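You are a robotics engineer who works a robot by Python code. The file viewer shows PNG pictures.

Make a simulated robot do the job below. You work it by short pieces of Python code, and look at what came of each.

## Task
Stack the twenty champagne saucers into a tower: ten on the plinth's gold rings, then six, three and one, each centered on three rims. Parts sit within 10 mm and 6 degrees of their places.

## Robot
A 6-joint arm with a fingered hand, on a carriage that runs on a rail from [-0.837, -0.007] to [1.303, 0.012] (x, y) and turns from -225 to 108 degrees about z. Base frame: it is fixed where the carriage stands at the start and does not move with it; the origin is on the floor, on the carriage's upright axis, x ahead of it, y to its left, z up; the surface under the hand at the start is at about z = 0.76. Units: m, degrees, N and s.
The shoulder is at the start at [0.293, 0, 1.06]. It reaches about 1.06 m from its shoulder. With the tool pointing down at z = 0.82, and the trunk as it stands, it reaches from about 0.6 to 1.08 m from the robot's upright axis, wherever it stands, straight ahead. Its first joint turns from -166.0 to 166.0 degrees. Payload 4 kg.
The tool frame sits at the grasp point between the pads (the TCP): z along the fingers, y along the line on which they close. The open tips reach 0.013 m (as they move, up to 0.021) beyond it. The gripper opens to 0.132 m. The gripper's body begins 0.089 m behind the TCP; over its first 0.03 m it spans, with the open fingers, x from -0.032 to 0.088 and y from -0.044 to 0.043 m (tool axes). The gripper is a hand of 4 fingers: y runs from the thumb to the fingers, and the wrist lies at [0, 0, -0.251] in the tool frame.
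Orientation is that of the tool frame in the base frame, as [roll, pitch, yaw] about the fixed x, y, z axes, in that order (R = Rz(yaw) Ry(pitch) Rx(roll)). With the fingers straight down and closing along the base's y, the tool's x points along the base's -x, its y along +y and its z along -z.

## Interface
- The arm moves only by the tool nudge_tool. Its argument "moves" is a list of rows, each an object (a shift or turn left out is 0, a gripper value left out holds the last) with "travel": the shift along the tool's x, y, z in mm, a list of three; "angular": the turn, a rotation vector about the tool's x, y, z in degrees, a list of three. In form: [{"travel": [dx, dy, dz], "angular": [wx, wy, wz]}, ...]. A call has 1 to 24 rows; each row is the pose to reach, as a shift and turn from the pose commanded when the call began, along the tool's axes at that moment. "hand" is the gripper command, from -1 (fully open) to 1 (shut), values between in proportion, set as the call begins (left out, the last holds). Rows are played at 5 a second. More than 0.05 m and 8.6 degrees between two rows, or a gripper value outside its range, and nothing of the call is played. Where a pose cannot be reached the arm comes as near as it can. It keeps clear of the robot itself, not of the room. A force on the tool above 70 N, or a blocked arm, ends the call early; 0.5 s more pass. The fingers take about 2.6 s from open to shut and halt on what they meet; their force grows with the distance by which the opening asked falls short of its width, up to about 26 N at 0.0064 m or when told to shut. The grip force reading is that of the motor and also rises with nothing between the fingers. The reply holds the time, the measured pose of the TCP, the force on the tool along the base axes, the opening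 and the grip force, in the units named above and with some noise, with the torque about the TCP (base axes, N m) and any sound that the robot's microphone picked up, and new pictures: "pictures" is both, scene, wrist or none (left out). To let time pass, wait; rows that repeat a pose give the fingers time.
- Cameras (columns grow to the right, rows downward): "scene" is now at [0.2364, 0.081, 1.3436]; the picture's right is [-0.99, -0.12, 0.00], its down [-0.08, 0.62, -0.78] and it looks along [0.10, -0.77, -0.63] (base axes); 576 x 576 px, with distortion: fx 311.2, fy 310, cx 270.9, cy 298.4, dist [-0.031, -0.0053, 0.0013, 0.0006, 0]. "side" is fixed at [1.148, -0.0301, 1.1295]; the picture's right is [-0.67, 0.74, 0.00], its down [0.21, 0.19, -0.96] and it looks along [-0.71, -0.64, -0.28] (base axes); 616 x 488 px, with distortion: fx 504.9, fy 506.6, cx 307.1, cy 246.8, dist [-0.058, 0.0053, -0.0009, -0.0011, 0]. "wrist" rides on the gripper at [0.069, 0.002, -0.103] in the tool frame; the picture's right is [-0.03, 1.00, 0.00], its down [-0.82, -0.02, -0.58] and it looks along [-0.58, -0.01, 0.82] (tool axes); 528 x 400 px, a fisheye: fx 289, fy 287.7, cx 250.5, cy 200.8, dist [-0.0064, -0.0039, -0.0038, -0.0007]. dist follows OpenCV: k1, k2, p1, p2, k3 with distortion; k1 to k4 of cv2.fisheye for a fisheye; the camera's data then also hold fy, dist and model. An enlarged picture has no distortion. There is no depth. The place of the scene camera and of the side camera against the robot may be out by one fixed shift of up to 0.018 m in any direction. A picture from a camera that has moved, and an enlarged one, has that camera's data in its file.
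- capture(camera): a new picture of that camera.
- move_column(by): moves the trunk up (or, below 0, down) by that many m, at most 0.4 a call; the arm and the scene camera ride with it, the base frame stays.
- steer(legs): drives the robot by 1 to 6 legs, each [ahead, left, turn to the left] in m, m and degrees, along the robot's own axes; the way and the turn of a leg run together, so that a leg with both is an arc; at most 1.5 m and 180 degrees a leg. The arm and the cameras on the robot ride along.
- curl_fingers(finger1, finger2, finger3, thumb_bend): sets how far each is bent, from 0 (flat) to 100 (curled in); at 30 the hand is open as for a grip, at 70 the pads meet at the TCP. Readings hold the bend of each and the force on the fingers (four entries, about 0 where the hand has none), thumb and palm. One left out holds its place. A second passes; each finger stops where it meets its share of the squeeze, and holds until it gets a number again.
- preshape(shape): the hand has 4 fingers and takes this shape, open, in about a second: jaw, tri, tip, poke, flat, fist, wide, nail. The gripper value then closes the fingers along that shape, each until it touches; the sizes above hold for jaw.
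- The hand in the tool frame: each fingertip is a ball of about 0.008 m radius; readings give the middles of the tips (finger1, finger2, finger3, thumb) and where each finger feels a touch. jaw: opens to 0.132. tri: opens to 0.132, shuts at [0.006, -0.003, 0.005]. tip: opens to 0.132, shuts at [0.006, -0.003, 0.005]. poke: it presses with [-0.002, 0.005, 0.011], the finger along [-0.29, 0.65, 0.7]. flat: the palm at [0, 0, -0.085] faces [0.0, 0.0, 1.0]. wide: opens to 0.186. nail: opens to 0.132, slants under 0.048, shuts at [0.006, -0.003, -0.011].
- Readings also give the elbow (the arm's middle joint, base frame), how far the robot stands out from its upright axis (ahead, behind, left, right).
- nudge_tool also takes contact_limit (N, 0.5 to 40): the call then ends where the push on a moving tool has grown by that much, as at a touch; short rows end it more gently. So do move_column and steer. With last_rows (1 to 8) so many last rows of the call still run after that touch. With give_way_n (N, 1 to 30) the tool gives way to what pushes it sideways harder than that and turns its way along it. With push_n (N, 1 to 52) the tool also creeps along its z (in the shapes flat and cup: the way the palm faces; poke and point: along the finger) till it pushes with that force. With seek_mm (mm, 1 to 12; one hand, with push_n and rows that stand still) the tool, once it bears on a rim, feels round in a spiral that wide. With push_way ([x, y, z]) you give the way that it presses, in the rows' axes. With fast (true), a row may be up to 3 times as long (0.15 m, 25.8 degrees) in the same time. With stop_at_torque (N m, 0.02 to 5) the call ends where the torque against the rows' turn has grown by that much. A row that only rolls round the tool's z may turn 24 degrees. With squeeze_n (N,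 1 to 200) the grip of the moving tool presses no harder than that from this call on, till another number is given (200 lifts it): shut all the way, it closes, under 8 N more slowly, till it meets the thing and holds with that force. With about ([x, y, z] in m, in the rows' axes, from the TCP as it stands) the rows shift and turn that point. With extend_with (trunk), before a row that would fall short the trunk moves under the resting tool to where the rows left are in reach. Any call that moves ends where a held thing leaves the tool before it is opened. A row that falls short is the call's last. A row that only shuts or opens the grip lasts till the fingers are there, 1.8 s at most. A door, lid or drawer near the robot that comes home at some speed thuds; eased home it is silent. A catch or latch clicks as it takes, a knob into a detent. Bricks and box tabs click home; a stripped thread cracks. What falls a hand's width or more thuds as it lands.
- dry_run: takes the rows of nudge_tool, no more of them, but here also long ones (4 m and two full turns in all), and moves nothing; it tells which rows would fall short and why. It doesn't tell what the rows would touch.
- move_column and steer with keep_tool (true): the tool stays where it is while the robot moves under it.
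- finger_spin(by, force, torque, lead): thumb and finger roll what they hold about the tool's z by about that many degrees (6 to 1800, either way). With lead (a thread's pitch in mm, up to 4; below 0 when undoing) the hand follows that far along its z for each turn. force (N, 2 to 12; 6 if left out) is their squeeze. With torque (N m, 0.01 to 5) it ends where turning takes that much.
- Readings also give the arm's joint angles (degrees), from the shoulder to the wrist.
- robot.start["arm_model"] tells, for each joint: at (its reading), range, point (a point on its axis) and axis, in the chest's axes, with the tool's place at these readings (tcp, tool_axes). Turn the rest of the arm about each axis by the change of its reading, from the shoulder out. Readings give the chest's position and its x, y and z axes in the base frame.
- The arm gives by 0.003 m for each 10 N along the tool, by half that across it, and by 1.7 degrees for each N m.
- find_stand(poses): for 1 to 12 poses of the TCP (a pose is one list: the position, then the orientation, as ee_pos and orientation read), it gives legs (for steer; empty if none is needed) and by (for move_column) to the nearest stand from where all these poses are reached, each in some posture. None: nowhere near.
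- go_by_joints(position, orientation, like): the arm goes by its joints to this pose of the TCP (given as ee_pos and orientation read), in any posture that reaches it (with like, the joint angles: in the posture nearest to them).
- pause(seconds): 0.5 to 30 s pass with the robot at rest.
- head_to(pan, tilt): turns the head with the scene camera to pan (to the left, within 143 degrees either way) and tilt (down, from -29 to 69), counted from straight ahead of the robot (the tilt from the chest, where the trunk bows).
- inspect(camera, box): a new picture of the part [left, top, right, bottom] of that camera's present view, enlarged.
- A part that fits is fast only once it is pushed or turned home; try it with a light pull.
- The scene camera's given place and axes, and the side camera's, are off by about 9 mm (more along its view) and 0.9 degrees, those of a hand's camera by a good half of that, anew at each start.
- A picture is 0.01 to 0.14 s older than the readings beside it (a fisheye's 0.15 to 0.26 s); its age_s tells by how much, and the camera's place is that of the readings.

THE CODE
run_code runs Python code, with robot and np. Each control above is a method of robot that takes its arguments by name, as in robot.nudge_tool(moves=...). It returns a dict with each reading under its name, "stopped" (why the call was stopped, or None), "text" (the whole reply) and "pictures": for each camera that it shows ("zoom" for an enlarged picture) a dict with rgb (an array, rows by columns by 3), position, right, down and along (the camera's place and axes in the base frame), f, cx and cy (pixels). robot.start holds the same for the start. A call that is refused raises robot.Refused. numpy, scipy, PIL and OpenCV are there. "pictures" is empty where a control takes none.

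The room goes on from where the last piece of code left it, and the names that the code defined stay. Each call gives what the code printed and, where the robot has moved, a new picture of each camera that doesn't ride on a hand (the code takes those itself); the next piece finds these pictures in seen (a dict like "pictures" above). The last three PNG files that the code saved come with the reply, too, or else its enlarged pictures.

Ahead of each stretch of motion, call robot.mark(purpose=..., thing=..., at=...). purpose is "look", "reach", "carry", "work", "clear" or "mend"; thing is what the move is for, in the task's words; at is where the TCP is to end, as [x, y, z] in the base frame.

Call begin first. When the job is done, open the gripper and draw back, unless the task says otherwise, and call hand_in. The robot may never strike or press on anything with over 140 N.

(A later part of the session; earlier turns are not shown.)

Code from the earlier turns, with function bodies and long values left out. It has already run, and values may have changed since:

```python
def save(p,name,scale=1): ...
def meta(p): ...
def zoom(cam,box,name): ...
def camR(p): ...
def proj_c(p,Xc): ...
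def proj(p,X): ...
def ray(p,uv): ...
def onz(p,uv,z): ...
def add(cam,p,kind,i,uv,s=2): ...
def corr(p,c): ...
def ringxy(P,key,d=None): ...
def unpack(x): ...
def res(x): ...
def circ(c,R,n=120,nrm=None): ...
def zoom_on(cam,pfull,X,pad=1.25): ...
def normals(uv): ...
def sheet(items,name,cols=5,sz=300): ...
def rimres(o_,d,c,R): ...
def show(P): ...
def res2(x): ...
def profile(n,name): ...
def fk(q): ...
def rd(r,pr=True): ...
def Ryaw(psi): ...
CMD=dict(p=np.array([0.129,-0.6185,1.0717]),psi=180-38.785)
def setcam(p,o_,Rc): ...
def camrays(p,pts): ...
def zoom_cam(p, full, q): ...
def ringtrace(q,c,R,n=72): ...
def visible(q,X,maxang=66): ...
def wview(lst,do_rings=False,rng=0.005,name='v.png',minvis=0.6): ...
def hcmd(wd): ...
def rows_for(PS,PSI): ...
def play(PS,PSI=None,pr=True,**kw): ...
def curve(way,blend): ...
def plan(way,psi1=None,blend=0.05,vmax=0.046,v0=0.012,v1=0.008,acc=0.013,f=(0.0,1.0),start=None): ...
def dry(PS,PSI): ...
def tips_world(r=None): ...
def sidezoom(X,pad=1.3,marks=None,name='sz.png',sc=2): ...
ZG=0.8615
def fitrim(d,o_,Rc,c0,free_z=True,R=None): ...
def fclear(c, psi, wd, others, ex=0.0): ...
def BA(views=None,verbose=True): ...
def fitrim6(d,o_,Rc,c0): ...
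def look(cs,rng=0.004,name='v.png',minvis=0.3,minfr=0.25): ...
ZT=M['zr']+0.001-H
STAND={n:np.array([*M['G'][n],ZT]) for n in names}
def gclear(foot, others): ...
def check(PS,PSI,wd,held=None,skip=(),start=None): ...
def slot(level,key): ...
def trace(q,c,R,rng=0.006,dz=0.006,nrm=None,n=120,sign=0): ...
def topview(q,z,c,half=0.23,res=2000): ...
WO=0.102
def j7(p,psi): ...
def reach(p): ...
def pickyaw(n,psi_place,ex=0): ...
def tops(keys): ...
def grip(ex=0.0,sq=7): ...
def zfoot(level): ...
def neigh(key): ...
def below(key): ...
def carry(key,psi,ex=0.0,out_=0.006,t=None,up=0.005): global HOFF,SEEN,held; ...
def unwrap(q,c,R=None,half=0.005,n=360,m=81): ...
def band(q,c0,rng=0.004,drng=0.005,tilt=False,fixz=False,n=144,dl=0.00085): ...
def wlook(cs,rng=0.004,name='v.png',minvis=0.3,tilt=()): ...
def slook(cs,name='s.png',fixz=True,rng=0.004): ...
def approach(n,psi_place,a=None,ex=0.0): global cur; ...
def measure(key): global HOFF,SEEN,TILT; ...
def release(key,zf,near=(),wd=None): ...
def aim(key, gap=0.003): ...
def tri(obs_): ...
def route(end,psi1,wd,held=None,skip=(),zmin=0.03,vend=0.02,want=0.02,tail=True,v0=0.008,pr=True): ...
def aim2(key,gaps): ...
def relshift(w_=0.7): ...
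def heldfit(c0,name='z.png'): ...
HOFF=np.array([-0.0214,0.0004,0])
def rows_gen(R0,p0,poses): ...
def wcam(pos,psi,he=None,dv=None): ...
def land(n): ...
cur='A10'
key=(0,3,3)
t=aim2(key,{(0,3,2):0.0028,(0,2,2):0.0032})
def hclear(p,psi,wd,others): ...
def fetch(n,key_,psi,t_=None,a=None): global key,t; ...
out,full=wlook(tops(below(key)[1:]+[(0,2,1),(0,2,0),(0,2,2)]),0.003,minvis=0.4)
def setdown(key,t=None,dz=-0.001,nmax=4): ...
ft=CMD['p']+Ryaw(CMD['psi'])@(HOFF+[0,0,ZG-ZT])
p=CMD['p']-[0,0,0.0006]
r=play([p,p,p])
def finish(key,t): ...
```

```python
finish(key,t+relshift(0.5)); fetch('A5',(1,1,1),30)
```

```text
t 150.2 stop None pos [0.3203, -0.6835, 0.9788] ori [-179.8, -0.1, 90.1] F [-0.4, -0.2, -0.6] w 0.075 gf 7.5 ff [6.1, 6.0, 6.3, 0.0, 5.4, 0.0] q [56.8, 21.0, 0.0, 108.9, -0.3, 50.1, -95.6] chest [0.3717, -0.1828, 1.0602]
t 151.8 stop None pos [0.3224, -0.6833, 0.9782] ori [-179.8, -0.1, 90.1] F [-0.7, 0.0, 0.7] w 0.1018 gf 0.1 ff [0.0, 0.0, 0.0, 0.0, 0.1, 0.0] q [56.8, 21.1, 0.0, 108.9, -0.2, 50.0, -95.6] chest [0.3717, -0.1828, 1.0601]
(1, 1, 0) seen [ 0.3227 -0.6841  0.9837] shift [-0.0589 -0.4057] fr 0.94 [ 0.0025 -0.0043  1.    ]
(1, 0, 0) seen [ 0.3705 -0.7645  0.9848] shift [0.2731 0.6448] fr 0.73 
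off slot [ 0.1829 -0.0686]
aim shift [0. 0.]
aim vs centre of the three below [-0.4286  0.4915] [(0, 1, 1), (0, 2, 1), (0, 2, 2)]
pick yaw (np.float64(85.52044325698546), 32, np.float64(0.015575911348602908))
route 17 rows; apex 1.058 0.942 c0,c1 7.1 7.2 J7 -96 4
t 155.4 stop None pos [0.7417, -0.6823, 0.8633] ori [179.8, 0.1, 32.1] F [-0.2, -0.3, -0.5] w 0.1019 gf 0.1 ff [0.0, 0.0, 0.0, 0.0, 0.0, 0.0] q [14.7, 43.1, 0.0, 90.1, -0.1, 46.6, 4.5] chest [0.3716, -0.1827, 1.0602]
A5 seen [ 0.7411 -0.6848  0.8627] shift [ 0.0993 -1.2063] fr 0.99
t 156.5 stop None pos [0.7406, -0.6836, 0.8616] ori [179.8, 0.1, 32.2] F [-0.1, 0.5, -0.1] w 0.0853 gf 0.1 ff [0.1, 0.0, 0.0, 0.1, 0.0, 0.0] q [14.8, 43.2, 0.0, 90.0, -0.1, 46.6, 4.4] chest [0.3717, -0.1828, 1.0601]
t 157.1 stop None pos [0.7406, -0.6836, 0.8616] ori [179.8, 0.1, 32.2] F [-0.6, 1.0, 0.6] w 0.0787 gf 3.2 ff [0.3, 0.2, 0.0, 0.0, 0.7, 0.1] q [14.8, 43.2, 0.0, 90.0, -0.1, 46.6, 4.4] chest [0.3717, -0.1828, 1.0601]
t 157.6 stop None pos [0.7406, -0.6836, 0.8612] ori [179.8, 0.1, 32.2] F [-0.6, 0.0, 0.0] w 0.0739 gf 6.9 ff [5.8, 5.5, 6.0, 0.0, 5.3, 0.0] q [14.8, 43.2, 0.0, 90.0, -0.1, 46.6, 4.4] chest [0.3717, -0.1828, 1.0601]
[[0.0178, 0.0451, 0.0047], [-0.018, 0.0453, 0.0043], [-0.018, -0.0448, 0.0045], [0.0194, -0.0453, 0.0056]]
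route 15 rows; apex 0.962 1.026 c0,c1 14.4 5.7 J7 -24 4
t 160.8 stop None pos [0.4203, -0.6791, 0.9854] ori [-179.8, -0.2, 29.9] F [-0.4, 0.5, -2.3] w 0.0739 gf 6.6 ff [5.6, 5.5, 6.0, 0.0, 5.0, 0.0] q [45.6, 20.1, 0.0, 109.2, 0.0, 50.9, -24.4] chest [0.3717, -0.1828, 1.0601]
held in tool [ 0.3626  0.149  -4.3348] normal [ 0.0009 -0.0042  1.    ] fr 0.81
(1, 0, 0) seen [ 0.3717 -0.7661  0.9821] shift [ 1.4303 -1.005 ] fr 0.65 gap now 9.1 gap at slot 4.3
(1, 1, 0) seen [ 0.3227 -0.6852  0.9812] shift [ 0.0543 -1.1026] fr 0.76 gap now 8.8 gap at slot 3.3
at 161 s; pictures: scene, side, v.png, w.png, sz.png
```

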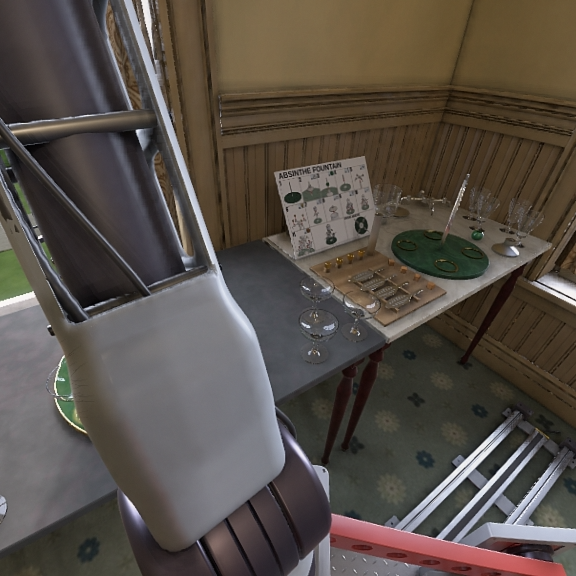

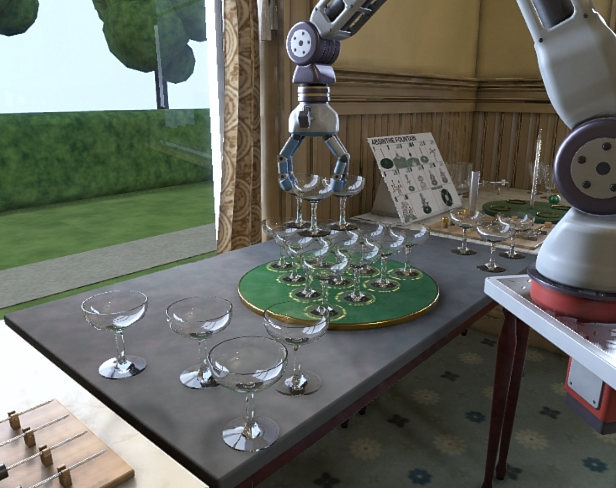

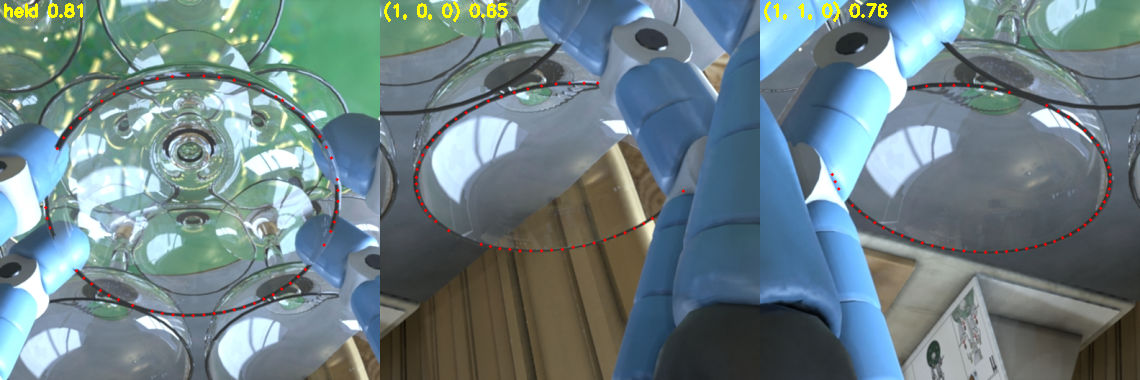

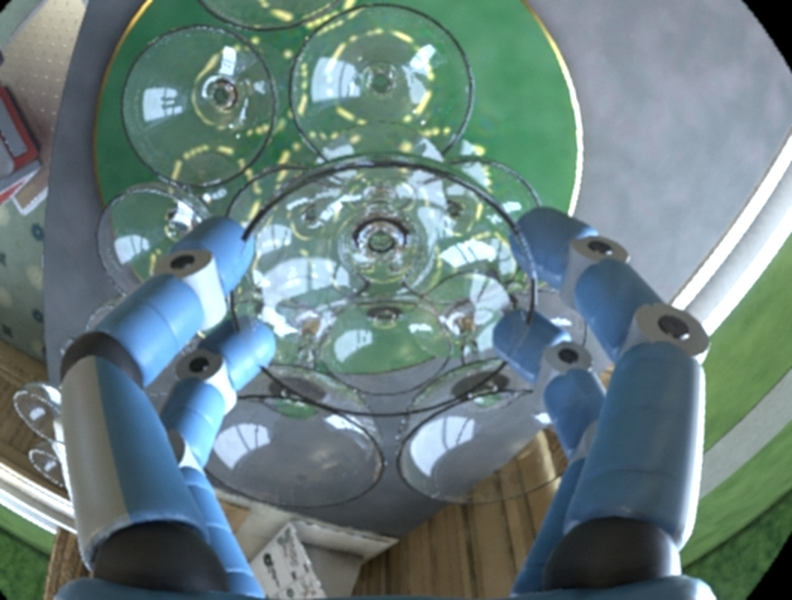

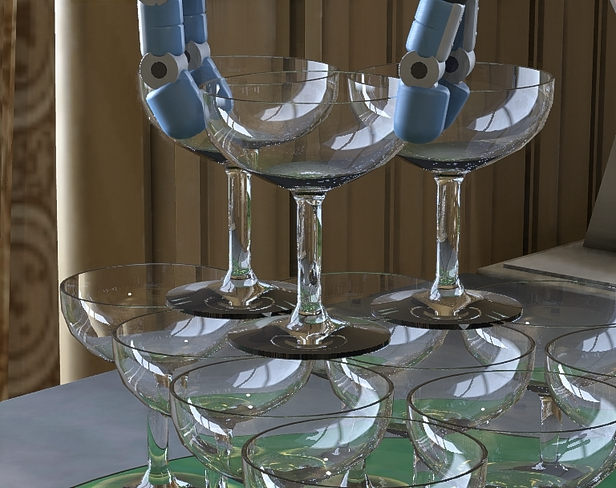

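```python
def approach(n,psi_place,a=None,ex=0.0):
    global cur
    cur=n; a=pickyaw(n,psi_place) if a is None else a
    end=np.array([*STAND[n][:2],ZG])-Ryaw(a)@np.array([ex,0,0])
    PS,PSI=route(end,a,WO,zmin=0.06,vend=0.035,want=0.028)
    robot.mark(purpose='reach',thing='champagne saucer',at=[float(v) for v in end])
    r=play(PS,PSI,hand=hcmd(WO))
    assert not r['stopped'] and max(r['finger forces'])<0.6 and np.abs(r['wrist_force']).max()<2.5,'contact'
    out,full=wlook(tops([n]),0.005,name='a.png'); c,_,fr=out[n]
    print(n,'seen',c,'shift',(c[:2]-STAND[n][:2])*1000,'fr',round(fr,2))
    assert fr>0.7 and np.linalg.norm(c[:2]-STAND[n][:2])<0.005 and abs(c[2]-0.864)<0.0035
    STAND[n][:2]=c[:2]; return full
finish(key,t+relshift(0.5)); fetch('A4',(1,2,1),90)
```

```text
t 162.4 stop None pos [0.4151, -0.6826, 0.9786] ori [-179.8, -0.1, 29.9] F [0.3, 0.2, 0.0] w 0.0737 gf 6.7 ff [5.7, 5.7, 6.3, 0.0, 5.3, 0.1] q [46.2, 21.0, 0.0, 109.0, 0.0, 50.2, -24.9] chest [0.3717, -0.1828, 1.0601]
t 164.0 stop None pos [0.4151, -0.6827, 0.9781] ori [-179.8, -0.1, 29.9] F [0.3, 0.0, 0.5] w 0.1004 gf 0.0 ff [0.1, 0.0, 0.0, 0.0, 0.0, 0.1] q [46.2, 21.0, 0.0, 109.0, 0.0, 50.1, -25.0] chest [0.3717, -0.1828, 1.0601]
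(1, 1, 1) seen [ 0.4163 -0.6832  0.9837] shift [-0.0529  0.2637] fr 0.99 [-0.0033  0.0016  1.    ]
(1, 0, 0) seen [ 0.3711 -0.7651  0.9841] shift [0.8633 0.029 ] fr 0.73 
(1, 1, 0) seen [ 0.3222 -0.6841  0.9833] shift [-0.415   0.0696] fr 0.78 
off slot [ 0.3182 -0.2631]
aim shift [0. 0.]
aim vs centre of the three below [ 0.0874 -0.3038] [(0, 2, 1), (0, 3, 1), (0, 3, 2)]
pick yaw (78.6, 72, np.float64(0.016320343653873887))
route 18 rows; apex 1.058 0.922 c0,c1 7.0 7.2 J7 -32 -20
t 168.0 stop None pos [0.8458, -0.6812, 0.8622] ori [-179.9, 0.1, 72.0] F [-0.1, -0.4, -0.6] w 0.1005 gf 0.1 ff [0.0, 0.1, 0.0, 0.0, 0.1, 0.1] q [7.7, 51.3, 0.0, 73.2, 0.0, 55.6, -28.5] chest [0.3717, -0.1828, 1.0601]
A4 seen [ 0.8444 -0.6838  0.8646] shift [-1.0815 -0.9983] fr 0.97
t 169.0 stop None pos [0.8443, -0.6834, 0.8625] ori [-179.9, 0.1, 72.0] F [1.0, 0.6, -0.4] w 0.0835 gf 0.1 ff [1.0, 0.0, 0.5, 0.0, 0.0, 0.0] q [7.9, 51.4, 0.0, 73.0, 0.0, 55.7, -28.7] chest [0.3717, -0.1828, 1.0601]
t 169.6 stop None pos [0.8442, -0.6834, 0.8624] ori [-179.9, 0.1, 72.0] F [0.4, -0.3, -0.5] w 0.0777 gf 7.5 ff [1.5, 1.6, 1.5, 0.1, 0.9, 0.0] q [7.9, 51.4, 0.0, 73.0, 0.0, 55.7, -28.7] chest [0.3717, -0.1828, 1.0601]
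[[0.0178, 0.0469, 0.0038], [-0.0175, 0.0444, 0.0048], [-0.0186, -0.047, 0.0042], [0.019, -0.0465, 0.0041]]
route 21 rows; apex 0.962 1.146 c0,c1 23.6 5.7 J7 -90 -29
t 174.1 stop None pos [0.3695, -0.5958, 0.9857] ori [-180.0, 0.1, 89.9] F [0.2, -0.4, -1.6] w 0.0739 gf 7.2 ff [5.9, 6.1, 6.2, 0.0, 5.4, 0.0] q [51.7, 10.4, 0.0, 123.7, 0.0, 46.0, -90.4] chest [0.3717, -0.1828, 1.0601]
held in tool [ 1.0311 -0.8124 -4.0404] normal [-0.      0.0002  1.    ] fr 0.88
(1, 1, 0) seen [ 0.3232 -0.6843  0.9823] shift [ 0.5314 -0.1757] fr 0.76 gap now 9.0 gap at slot 3.4
(1, 1, 1) seen [ 0.417  -0.6819  0.9832] shift [0.6758 1.2305] fr 0.64 gap now 9.1 gap at slot 3.2
at 174 s; pictures: scene, side, v.png, w.png, sz.png
```

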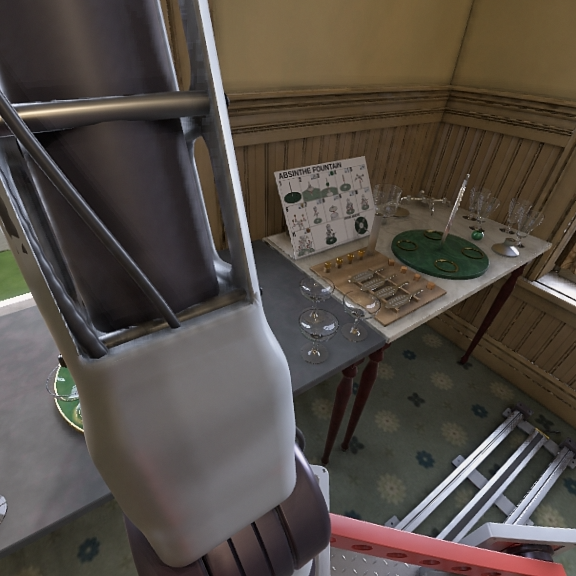

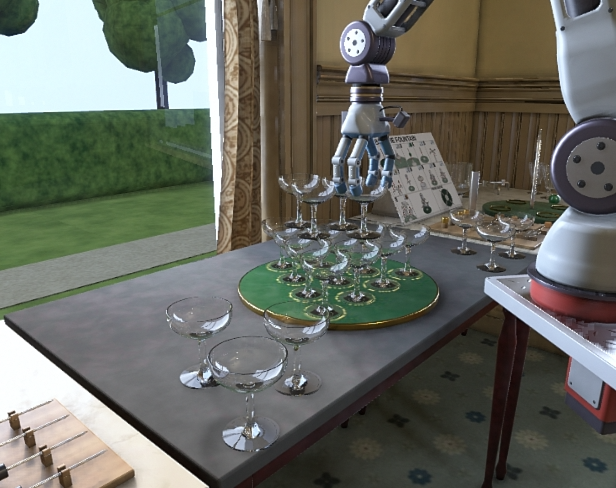

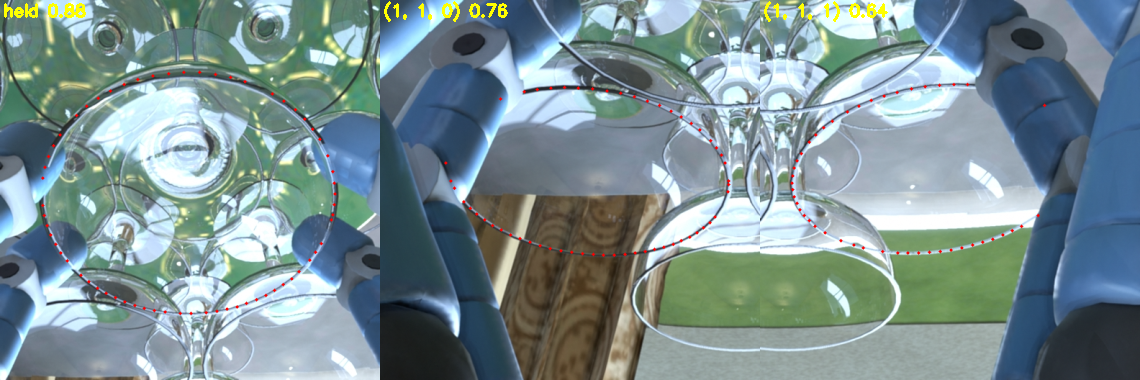

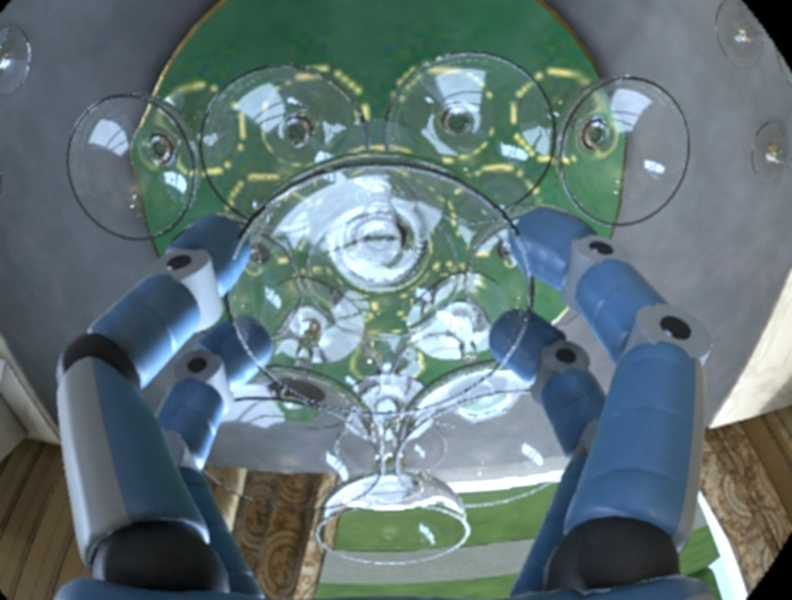

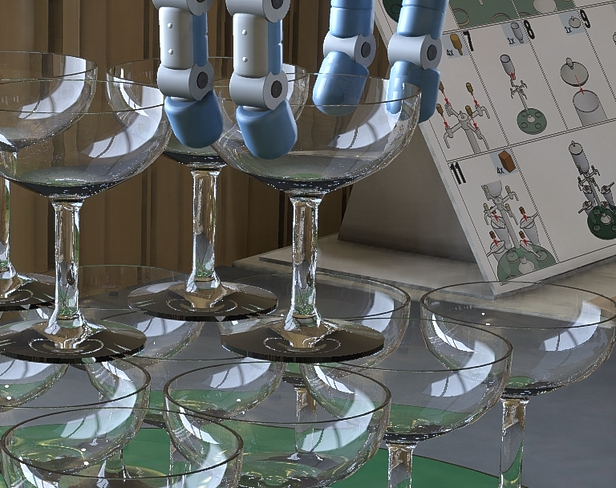

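```python
finish(key,t+relshift(0.5)); fetch('A3',(1,2,2),30)
```

```text
t 175.4 stop None pos [0.3688, -0.603, 0.9794] ori [-180.0, 0.1, 89.9] F [-0.5, -0.4, 0.8] w 0.0734 gf 6.5 ff [5.9, 6.3, 6.2, 0.0, 5.5, 0.0] q [51.6, 11.7, 0.0, 123.1, 0.0, 45.2, -90.3] chest [0.3717, -0.1828, 1.0602]
t 177.1 stop None pos [0.3688, -0.6018, 0.9772] ori [-180.0, 0.1, 89.9] F [-0.2, 0.6, -0.3] w 0.1013 gf 0.0 ff [0.1, 0.0, 0.0, 0.0, 0.1, 0.0] q [51.7, 11.7, 0.0, 123.2, 0.0, 45.0, -90.4] chest [0.3717, -0.1828, 1.0601]
(1, 2, 1) seen [ 0.3685 -0.6015  0.984 ] shift [0.0319 0.7954] fr 0.99 [-0.0002 -0.      1.    ]
(1, 1, 0) seen [ 0.3233 -0.6848  0.9832] shift [ 0.6123 -0.6085] fr 0.81 
(1, 1, 1) seen [ 0.4171 -0.6825  0.9842] shift [0.7767 0.6622] fr 0.58 
off slot [0.3337 1.0591]
aim shift [0. 0.]
aim vs centre of the three below [-0.4383  0.8285] [(0, 2, 2), (0, 3, 2), (0, 3, 3)]
pick yaw (79.0, 68, np.float64(0.016348477761973818))
route 18 rows; apex 1.058 0.962 c0,c1 6.1 7.2 J7 -90 -22
t 180.8 stop None pos [0.7772, -0.5728, 0.862] ori [179.9, 0.0, 68.2] F [0.6, 0.1, -1.6] w 0.1013 gf 0.1 ff [0.1, 0.0, 0.0, 0.0, 0.0, 0.0] q [5.1, 37.1, 0.0, 102.4, -0.1, 40.5, -22.0] chest [0.3716, -0.1827, 1.0602]
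A3 seen [ 0.7788 -0.5743  0.8629] shift [ 1.2572 -1.1071] fr 0.96
t 181.9 stop None pos [0.7791, -0.5734, 0.8624] ori [179.9, 0.0, 68.2] F [-0.9, -0.1, -0.4] w 0.0835 gf 0.1 ff [0.8, 0.0, 0.9, 0.0, 0.0, 0.0] q [5.0, 37.3, 0.0, 102.1, -0.1, 40.6, -22.0] chest [0.3717, -0.1828, 1.0601]
t 182.5 stop None pos [0.7791, -0.5735, 0.8624] ori [179.9, 0.0, 68.2] F [0.7, -0.7, 0.6] w 0.0782 gf 7.0 ff [0.8, 0.8, 0.7, 0.0, 0.7, 0.1] q [5.0, 37.3, 0.0, 102.1, -0.1, 40.6, -22.0] chest [0.3717, -0.1828, 1.0601]
[[0.0173, 0.0471, 0.0049], [-0.0183, 0.0449, 0.0053], [-0.018, -0.0483, 0.0051], [0.0173, -0.0473, 0.005]]
route 15 rows; apex 0.962 1.026 c0,c1 27.1 5.7 J7 -22 -14
t 185.9 stop None pos [0.467, -0.5983, 0.9849] ori [179.8, 0.0, 29.9] F [0.1, 0.3, -0.4] w 0.0749 gf 7.2 ff [6.1, 5.9, 6.4, 0.1, 5.4, 0.1] q [38.5, 11.7, 0.0, 121.8, 0.1, 46.4, -17.2] chest [0.3717, -0.1829, 1.0601]
held in tool [-0.1967 -1.1264 -3.7995] normal [-0.0029  0.0036  1.    ] fr 0.83
(1, 1, 1) seen [ 0.4168 -0.684   0.9827] shift [ 0.5481 -0.8235] fr 0.71 gap now 9.0 gap at slot 4.0
(1, 2, 1) seen [ 0.3688 -0.6026  0.9831] shift [ 0.2807 -1.1608] fr 0.77 gap now 7.3 gap at slot 2.9
at 186 s; pictures: scene, side, v.png, w.png, sz.png
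```

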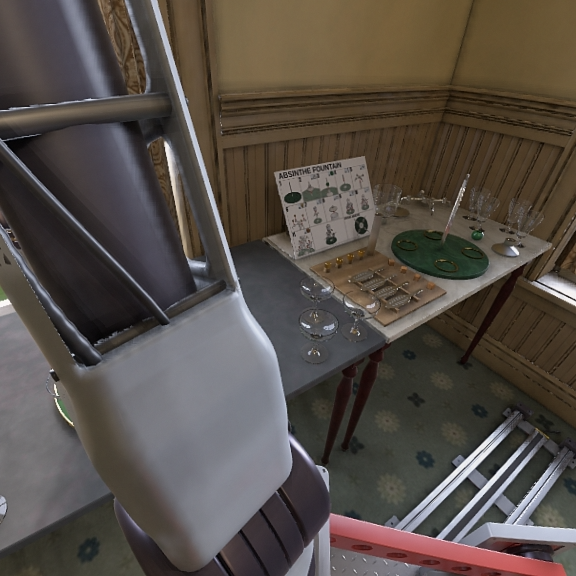

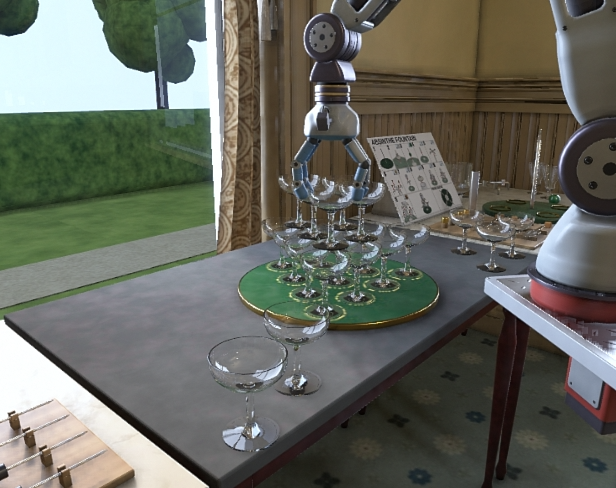

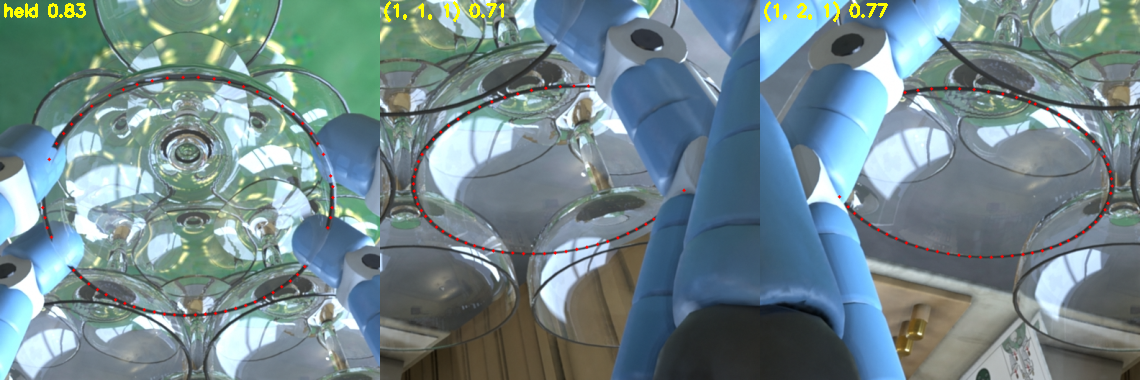

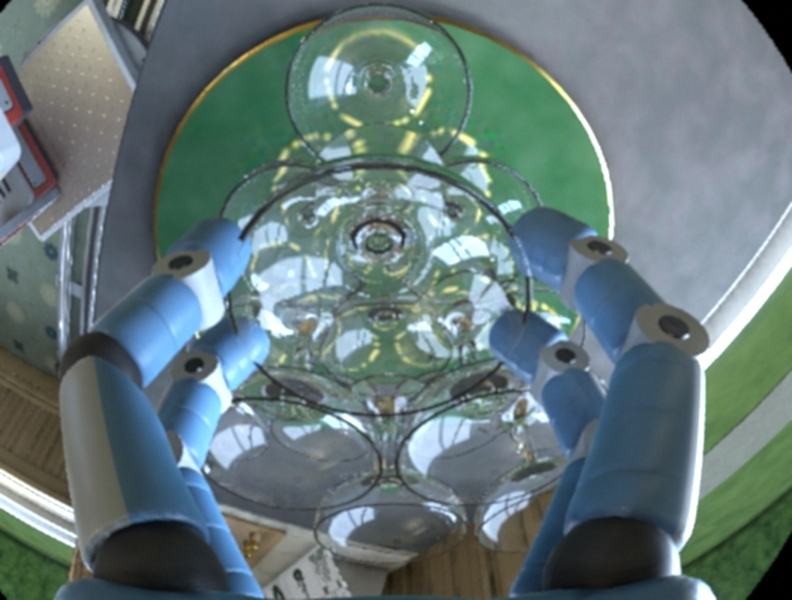

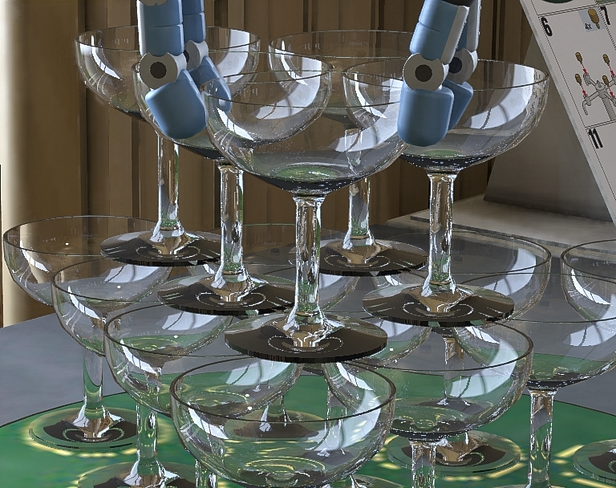

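```python
def grip(ex=0.0,sq=7):
    p=np.array([*STAND[cur][:2],ZG])-Ryaw(CMD['psi'])@np.array([ex,0,0])
    if np.linalg.norm(p-CMD['p'])<0.0006: p=CMD['p'].copy()
    r=play([p,p,p],hand=1,squeeze_n=sq); k=0
    while min(np.array(r['finger forces'])[[0,1,2,4]])<2.5 and k<3:
        r=rd(robot.pause(seconds=0.8 if r['grip_force']<1 else 0.5)); k+=1
    assert min(np.array(r['finger forces'])[[0,1,2,4]])>=2.5 and 0.07<r['grip_width']<0.08
    return r
def finish(key,t,dz=-0.0012):
    setdown(key,t,dz); return release(key,zfoot(key[0]),neigh(key))
finish(key,t+relshift(0.5),-0.0008); fetch('B5',(1,2,0),-30)
```

```text
t 187.2 stop None pos [0.4618, -0.6021, 0.98] ori [179.9, 0.0, 29.9] F [-0.4, -0.8, -0.5] w 0.0749 gf 7.1 ff [6.2, 5.9, 6.2, 0.0, 5.2, 0.0] q [39.1, 12.7, 0.0, 121.5, 0.1, 45.8, -17.9] chest [0.3717, -0.1828, 1.0602]
t 188.8 stop None pos [0.4623, -0.6015, 0.9778] ori [179.8, 0.0, 29.9] F [0.0, -0.4, 0.1] w 0.1005 gf 0.0 ff [0.1, 0.0, 0.0, 0.1, 0.1, 0.0] q [39.1, 12.7, 0.0, 121.6, 0.1, 45.6, -17.9] chest [0.3717, -0.1828, 1.0601]
(1, 2, 2) seen [ 0.4621 -0.6024  0.9837] shift [ 0.1673 -0.5546] fr 0.99 [-0.0014 -0.0025  1.    ]
(1, 1, 1) seen [ 0.4167 -0.6832  0.9836] shift [ 0.3877 -0.0123] fr 0.76 
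(1, 2, 1) seen [ 0.3684 -0.602   0.9839] shift [-0.1442 -0.5437] fr 0.72 
off slot [ 0.3745 -1.0507]
aim shift [0. 0.]
aim vs centre of the three below [ 0.921  -0.3962] [(0, 2, 0), (0, 3, 1), (0, 3, 0)]
pick yaw (82.8, -26, np.float64(0.016493462147311858))
route 21 rows; apex 1.039 1.022 c0,c1 6.6 7.2 J7 -30 -18
t 193.4 stop None pos [-0.0582, -0.5742, 0.861] ori [180.0, -0.2, -26.0] F [0.6, -0.5, 0.2] w 0.1005 gf 0.1 ff [0.0, 0.0, 0.1, 0.0, 0.0, 0.1] q [98.9, 39.2, 0.0, 98.4, 0.1, 42.3, -21.7] chest [0.3717, -0.1828, 1.0601]
B5 seen [-0.0578 -0.5751  0.8651] shift [-0.2654  0.4653] fr 0.99
t 195.5 stop None pos [-0.0582, -0.5743, 0.8612] ori [179.9, -0.2, -26.0] F [1.0, -0.2, -0.1] w 0.0754 gf 6.6 ff [5.6, 5.7, 5.9, 0.0, 5.1, 0.1] q [98.9, 39.2, 0.0, 98.4, 0.1, 42.3, -21.7] chest [0.3717, -0.1828, 1.0601]
route 15 rows; apex 0.962 1.026 c0,c1 22.2 5.7 J7 -22 16
t 199.0 stop None pos [0.2689, -0.6005, 0.9843] ori [179.9, 0.1, -30.1] F [-0.2, 0.1, -1.7] w 0.0752 gf 6.4 ff [5.6, 5.6, 5.7, 0.0, 5.1, 0.1] q [65.1, 12.3, 0.0, 121.0, -0.2, 46.6, 16.4] chest [0.3717, -0.1828, 1.0601]
held in tool [ 0.6097 -1.7432 -5.134 ] normal [0.0048 0.0019 1.    ] fr 0.82
(1, 1, 0) seen [ 0.3226 -0.6823  0.9843] shift [-0.0046  1.7988] fr 0.72 gap now 7.7 gap at slot 2.1
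(1, 2, 1) seen [ 0.3681 -0.6004  0.9846] shift [-0.4446  1.0329] fr 0.74 gap now 7.8 gap at slot 3.4
at 199 s; pictures: scene, side, v.png, w.png, sz.png
```

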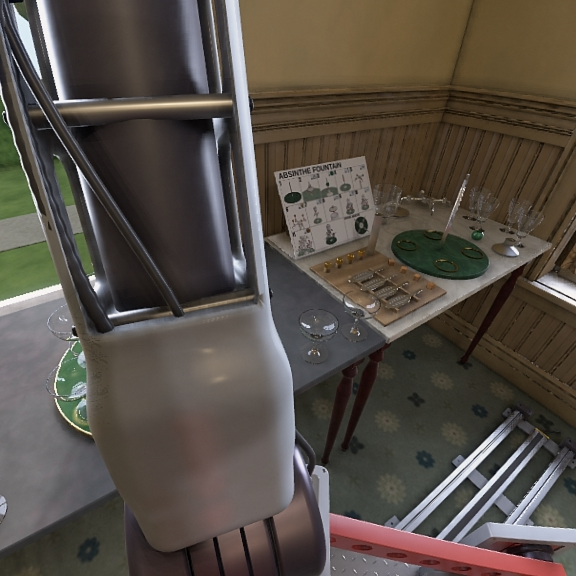

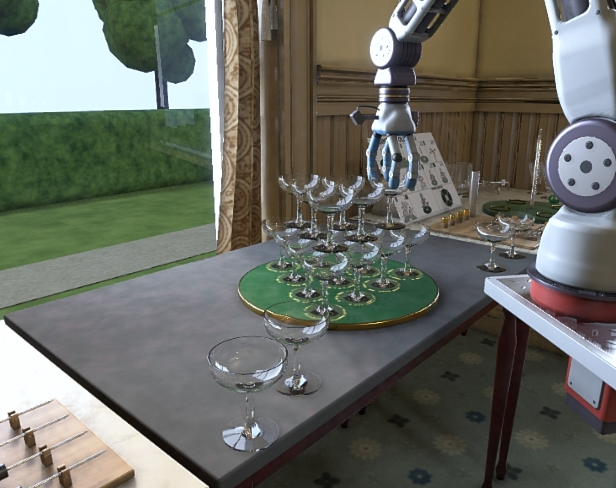

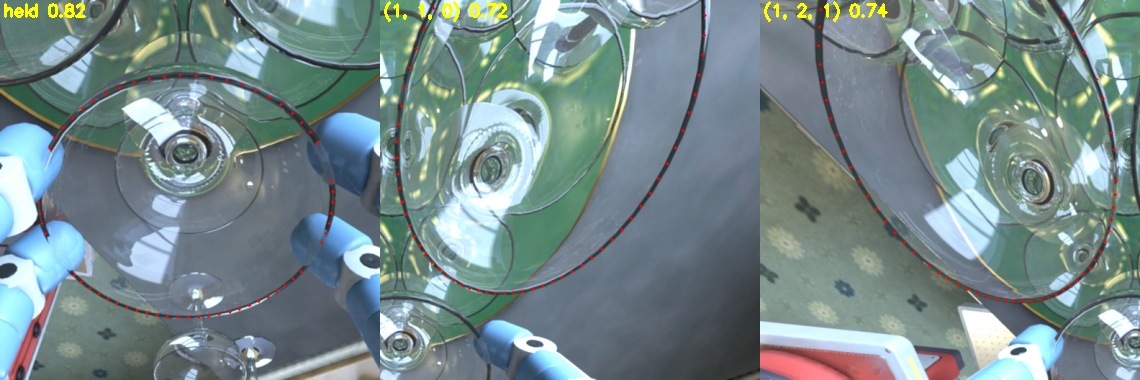

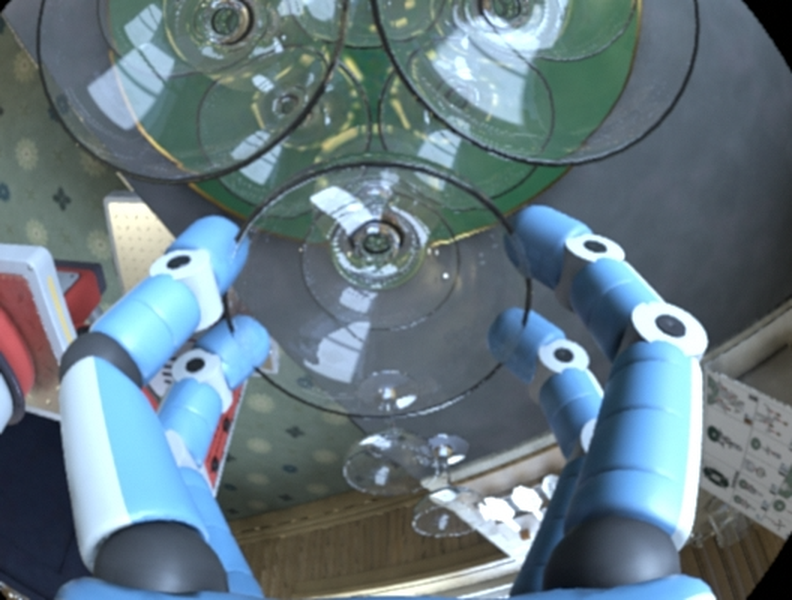

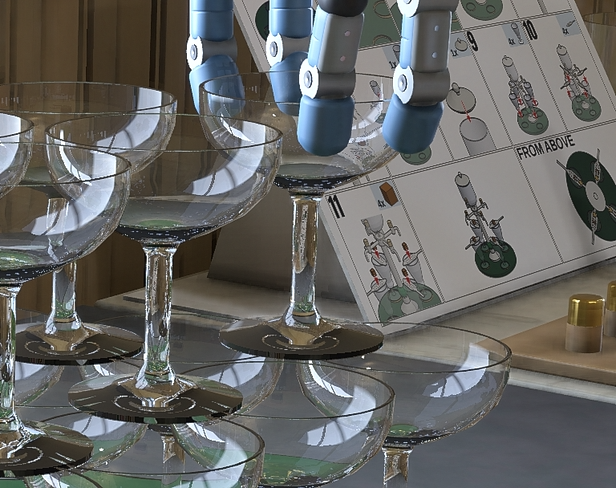

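```python
finish(key,t+relshift(0.9),-0.0008); fetch('B3',(2,0,0),None)
```

```text
t 200.3 stop None pos [0.2721, -0.6035, 0.9792] ori [179.9, 0.1, -30.1] F [-0.4, -0.4, -0.4] w 0.0752 gf 6.6 ff [5.5, 5.6, 5.8, 0.1, 5.0, 0.1] q [64.4, 13.0, 0.0, 121.2, -0.2, 45.7, 17.0] chest [0.3717, -0.1828, 1.0601]
t 201.9 stop None pos [0.2722, -0.6034, 0.9793] ori [179.9, 0.1, -30.1] F [0.2, 0.1, -1.3] w 0.1019 gf 0.1 ff [0.0, 0.0, 0.0, 0.0, 0.0, 0.0] q [64.4, 13.0, 0.0, 121.2, -0.2, 45.7, 17.0] chest [0.3717, -0.1828, 1.0601]
(1, 2, 0) seen [ 0.2741 -0.6024  0.9834] shift [-0.4068  0.1773] fr 1.0 [-0.0036  0.0041  1.    ]
(1, 1, 0) seen [ 0.323  -0.683   0.9836] shift [0.3723 1.1481] fr 0.98 
(1, 2, 1) seen [ 0.3684 -0.601   0.9837] shift [-0.1171  0.5105] fr 0.99 
off slot [-0.6089  1.2573]
aim shift [0. 0.]
aim vs centre of the three below [-0.1812  0.3343] [(1, 0, 0), (1, 1, 0), (1, 1, 1)]
pick yaw (0.0, -30, np.float64(0.029949164048081345))
route 17 rows; apex 1.039 0.962 c0,c1 5.5 7.2 J7 -29 17
t 205.7 stop None pos [-0.1095, -0.468, 0.8607] ori [-179.9, -0.1, -30.0] F [1.0, -0.2, 0.2] w 0.102 gf 0.1 ff [0.1, 0.0, 0.0, 0.0, 0.0, 0.1] q [110.6, 37.0, 0.0, 102.9, 0.0, 40.2, -29.4] chest [0.3717, -0.1828, 1.0601]
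B3 seen [-0.1091 -0.467   0.8648] shift [0.0812 0.7825] fr 0.95
t 208.0 stop None pos [-0.1084, -0.4663, 0.8607] ori [-179.9, 0.0, -30.0] F [0.8, -1.2, 0.2] w 0.074 gf 7.6 ff [5.6, 5.7, 6.2, 0.0, 5.0, 0.1] q [110.7, 36.9, 0.0, 103.1, 0.0, 40.0, -29.4] chest [0.3717, -0.1828, 1.0601]
route 22 rows; apex 1.062 1.132 c0,c1 29.9 5.7 J7 -29 30
t 212.6 stop None pos [0.3694, -0.7106, 1.0915] ori [-179.9, 0.0, -30.0] F [-0.1, 0.1, -1.7] w 0.0739 gf 6.7 ff [5.6, 5.6, 5.9, 0.0, 4.9, 0.0] q [51.5, 17.5, 0.0, 95.3, 0.1, 67.3, 29.7] chest [0.3717, -0.1828, 1.0601]
held in tool [ 0.0936 -0.1932 -4.7626] normal [0.0023 0.002  1.    ] fr 0.8
at 213 s; pictures: scene, side, v.png, w.png, sz.png
```

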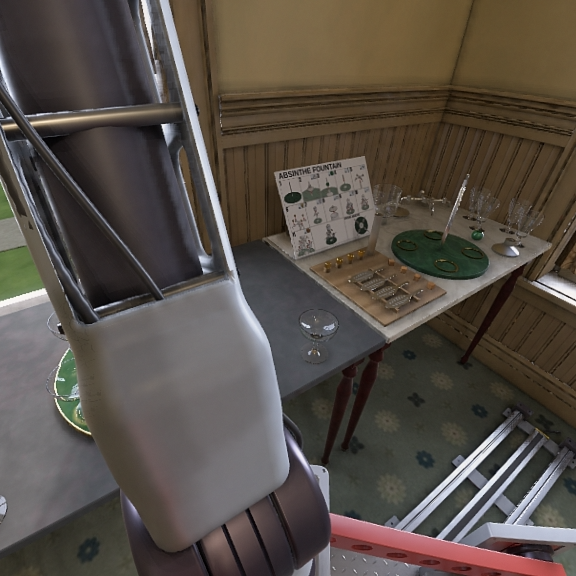

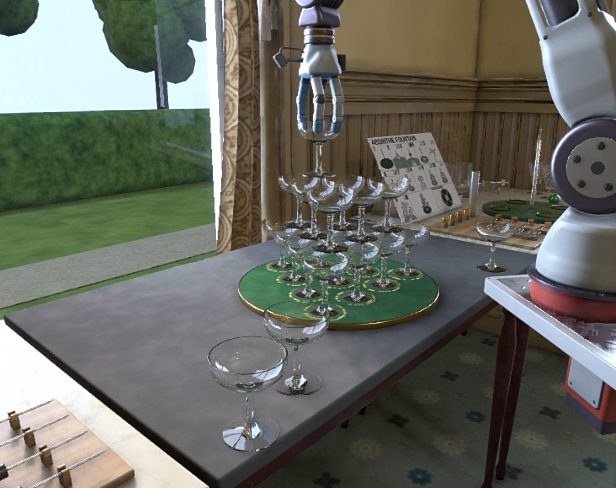

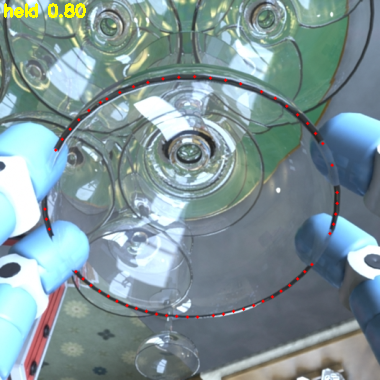

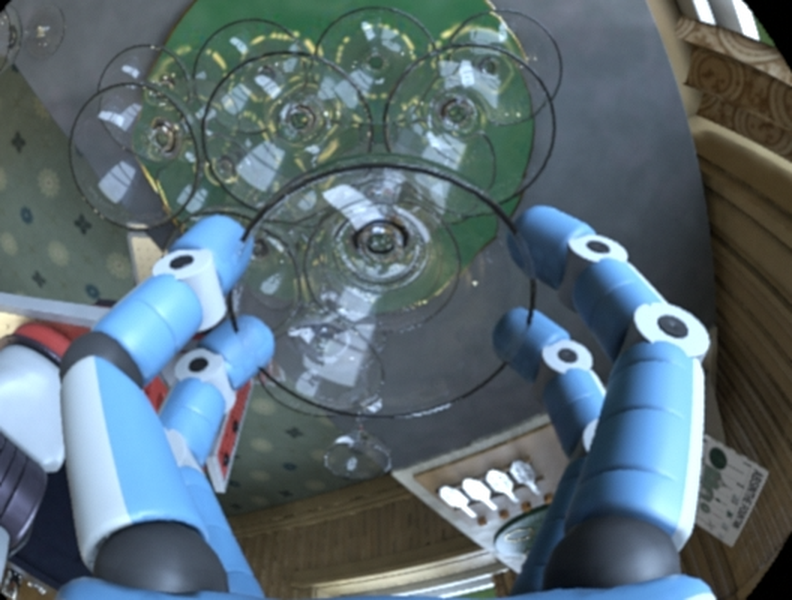

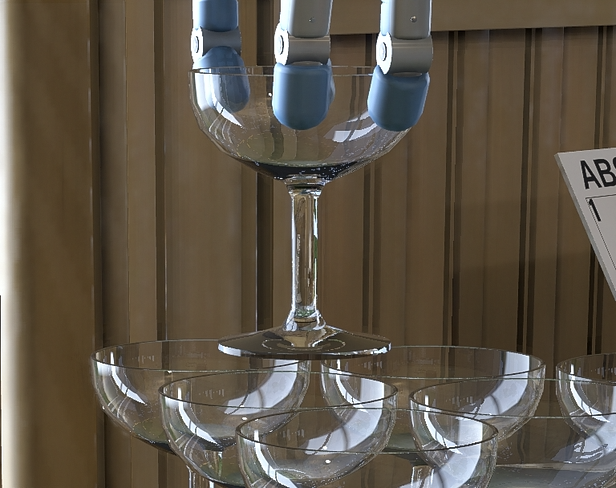

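```python
finish(key,t,-0.001); fetch('B2',(2,1,0),-30)
```

```text
t 213.9 stop None pos [0.3694, -0.7104, 1.0853] ori [-179.9, -0.1, -30.0] F [0.3, 0.6, -0.7] w 0.074 gf 7.3 ff [5.5, 5.7, 6.0, 0.0, 5.1, 0.0] q [51.6, 17.8, 0.0, 96.0, 0.1, 66.3, 29.6] chest [0.3717, -0.1828, 1.0601]
t 214.4 stop None pos [0.3694, -0.7104, 1.0852] ori [-179.9, -0.1, -30.0] F [-0.3, 0.2, 0.4] w 0.074 gf 7.2 ff [5.6, 5.8, 6.1, 0.0, 4.9, 0.0] q [51.6, 17.8, 0.0, 96.0, 0.1, 66.2, 29.6] chest [0.3717, -0.1828, 1.0601]
t 216.0 stop None pos [0.3687, -0.7102, 1.0841] ori [-179.9, -0.1, -30.0] F [0.8, 0.5, -0.8] w 0.1007 gf 0.1 ff [0.1, 0.0, 0.0, 0.1, 0.0, 0.0] q [51.6, 17.8, 0.0, 96.1, 0.1, 66.1, 29.6] chest [0.3717, -0.1828, 1.0601]
(2, 0, 0) seen [ 0.3695 -0.7104  1.0901] shift [-0.0231  0.0898] fr 0.98 [0.0035 0.0027 1.    ]
off slot [-0.0231  0.0898]
aim shift [0. 0.]
aim vs centre of the three below [ 0.0308 -0.7493] [(1, 1, 0), (1, 2, 1), (1, 2, 0)]
pick yaw (0.0, -30, np.float64(0.09076075587954953))
route 18 rows; apex 1.164 0.942 c0,c1 6.9 7.2 J7 -21 30
t 219.8 stop None pos [0.0261, -0.4647, 0.8611] ori [-179.9, -0.1, -30.0] F [0.1, -0.4, -0.3] w 0.1008 gf 0.0 ff [0.1, 0.1, 0.1, 0.0, 0.1, 0.1] q [102.1, 26.9, 0.0, 123.6, 0.1, 29.7, -20.9] chest [0.3717, -0.1828, 1.0601]
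B2 seen [ 0.0257 -0.4654  0.8637] shift [0.0496 0.0418] fr 0.96
t 221.8 stop None pos [0.026, -0.4649, 0.8613] ori [-179.9, -0.1, -30.0] F [0.3, -0.5, 0.1] w 0.075 gf 6.7 ff [5.7, 5.3, 5.9, 0.0, 5.0, 0.0] q [102.1, 26.9, 0.0, 123.6, 0.1, 29.7, -20.9] chest [0.3717, -0.1828, 1.0601]
route 18 rows; apex 1.082 1.132 c0,c1 90.8 5.7 J7 -21 23
t 225.8 stop None pos [0.3183, -0.6241, 1.0919] ori [-179.9, 0.0, -30.0] F [0.9, -0.5, -2.4] w 0.0745 gf 6.8 ff [5.7, 5.4, 5.9, 0.1, 5.0, 0.1] q [58.3, 7.1, 0.0, 109.6, 0.1, 63.4, 22.9] chest [0.3717, -0.1828, 1.0601]
held in tool [ 0.3818 -0.7263 -4.7327] normal [0.0086 0.002  1.    ] fr 0.83
(2, 0, 0) seen [ 0.3696 -0.7097  1.0901] shift [0.0657 0.6442] fr 0.72 gap now 9.0 gap at slot 2.9
at 226 s; pictures: scene, side, v.png, w.png, sz.png
```

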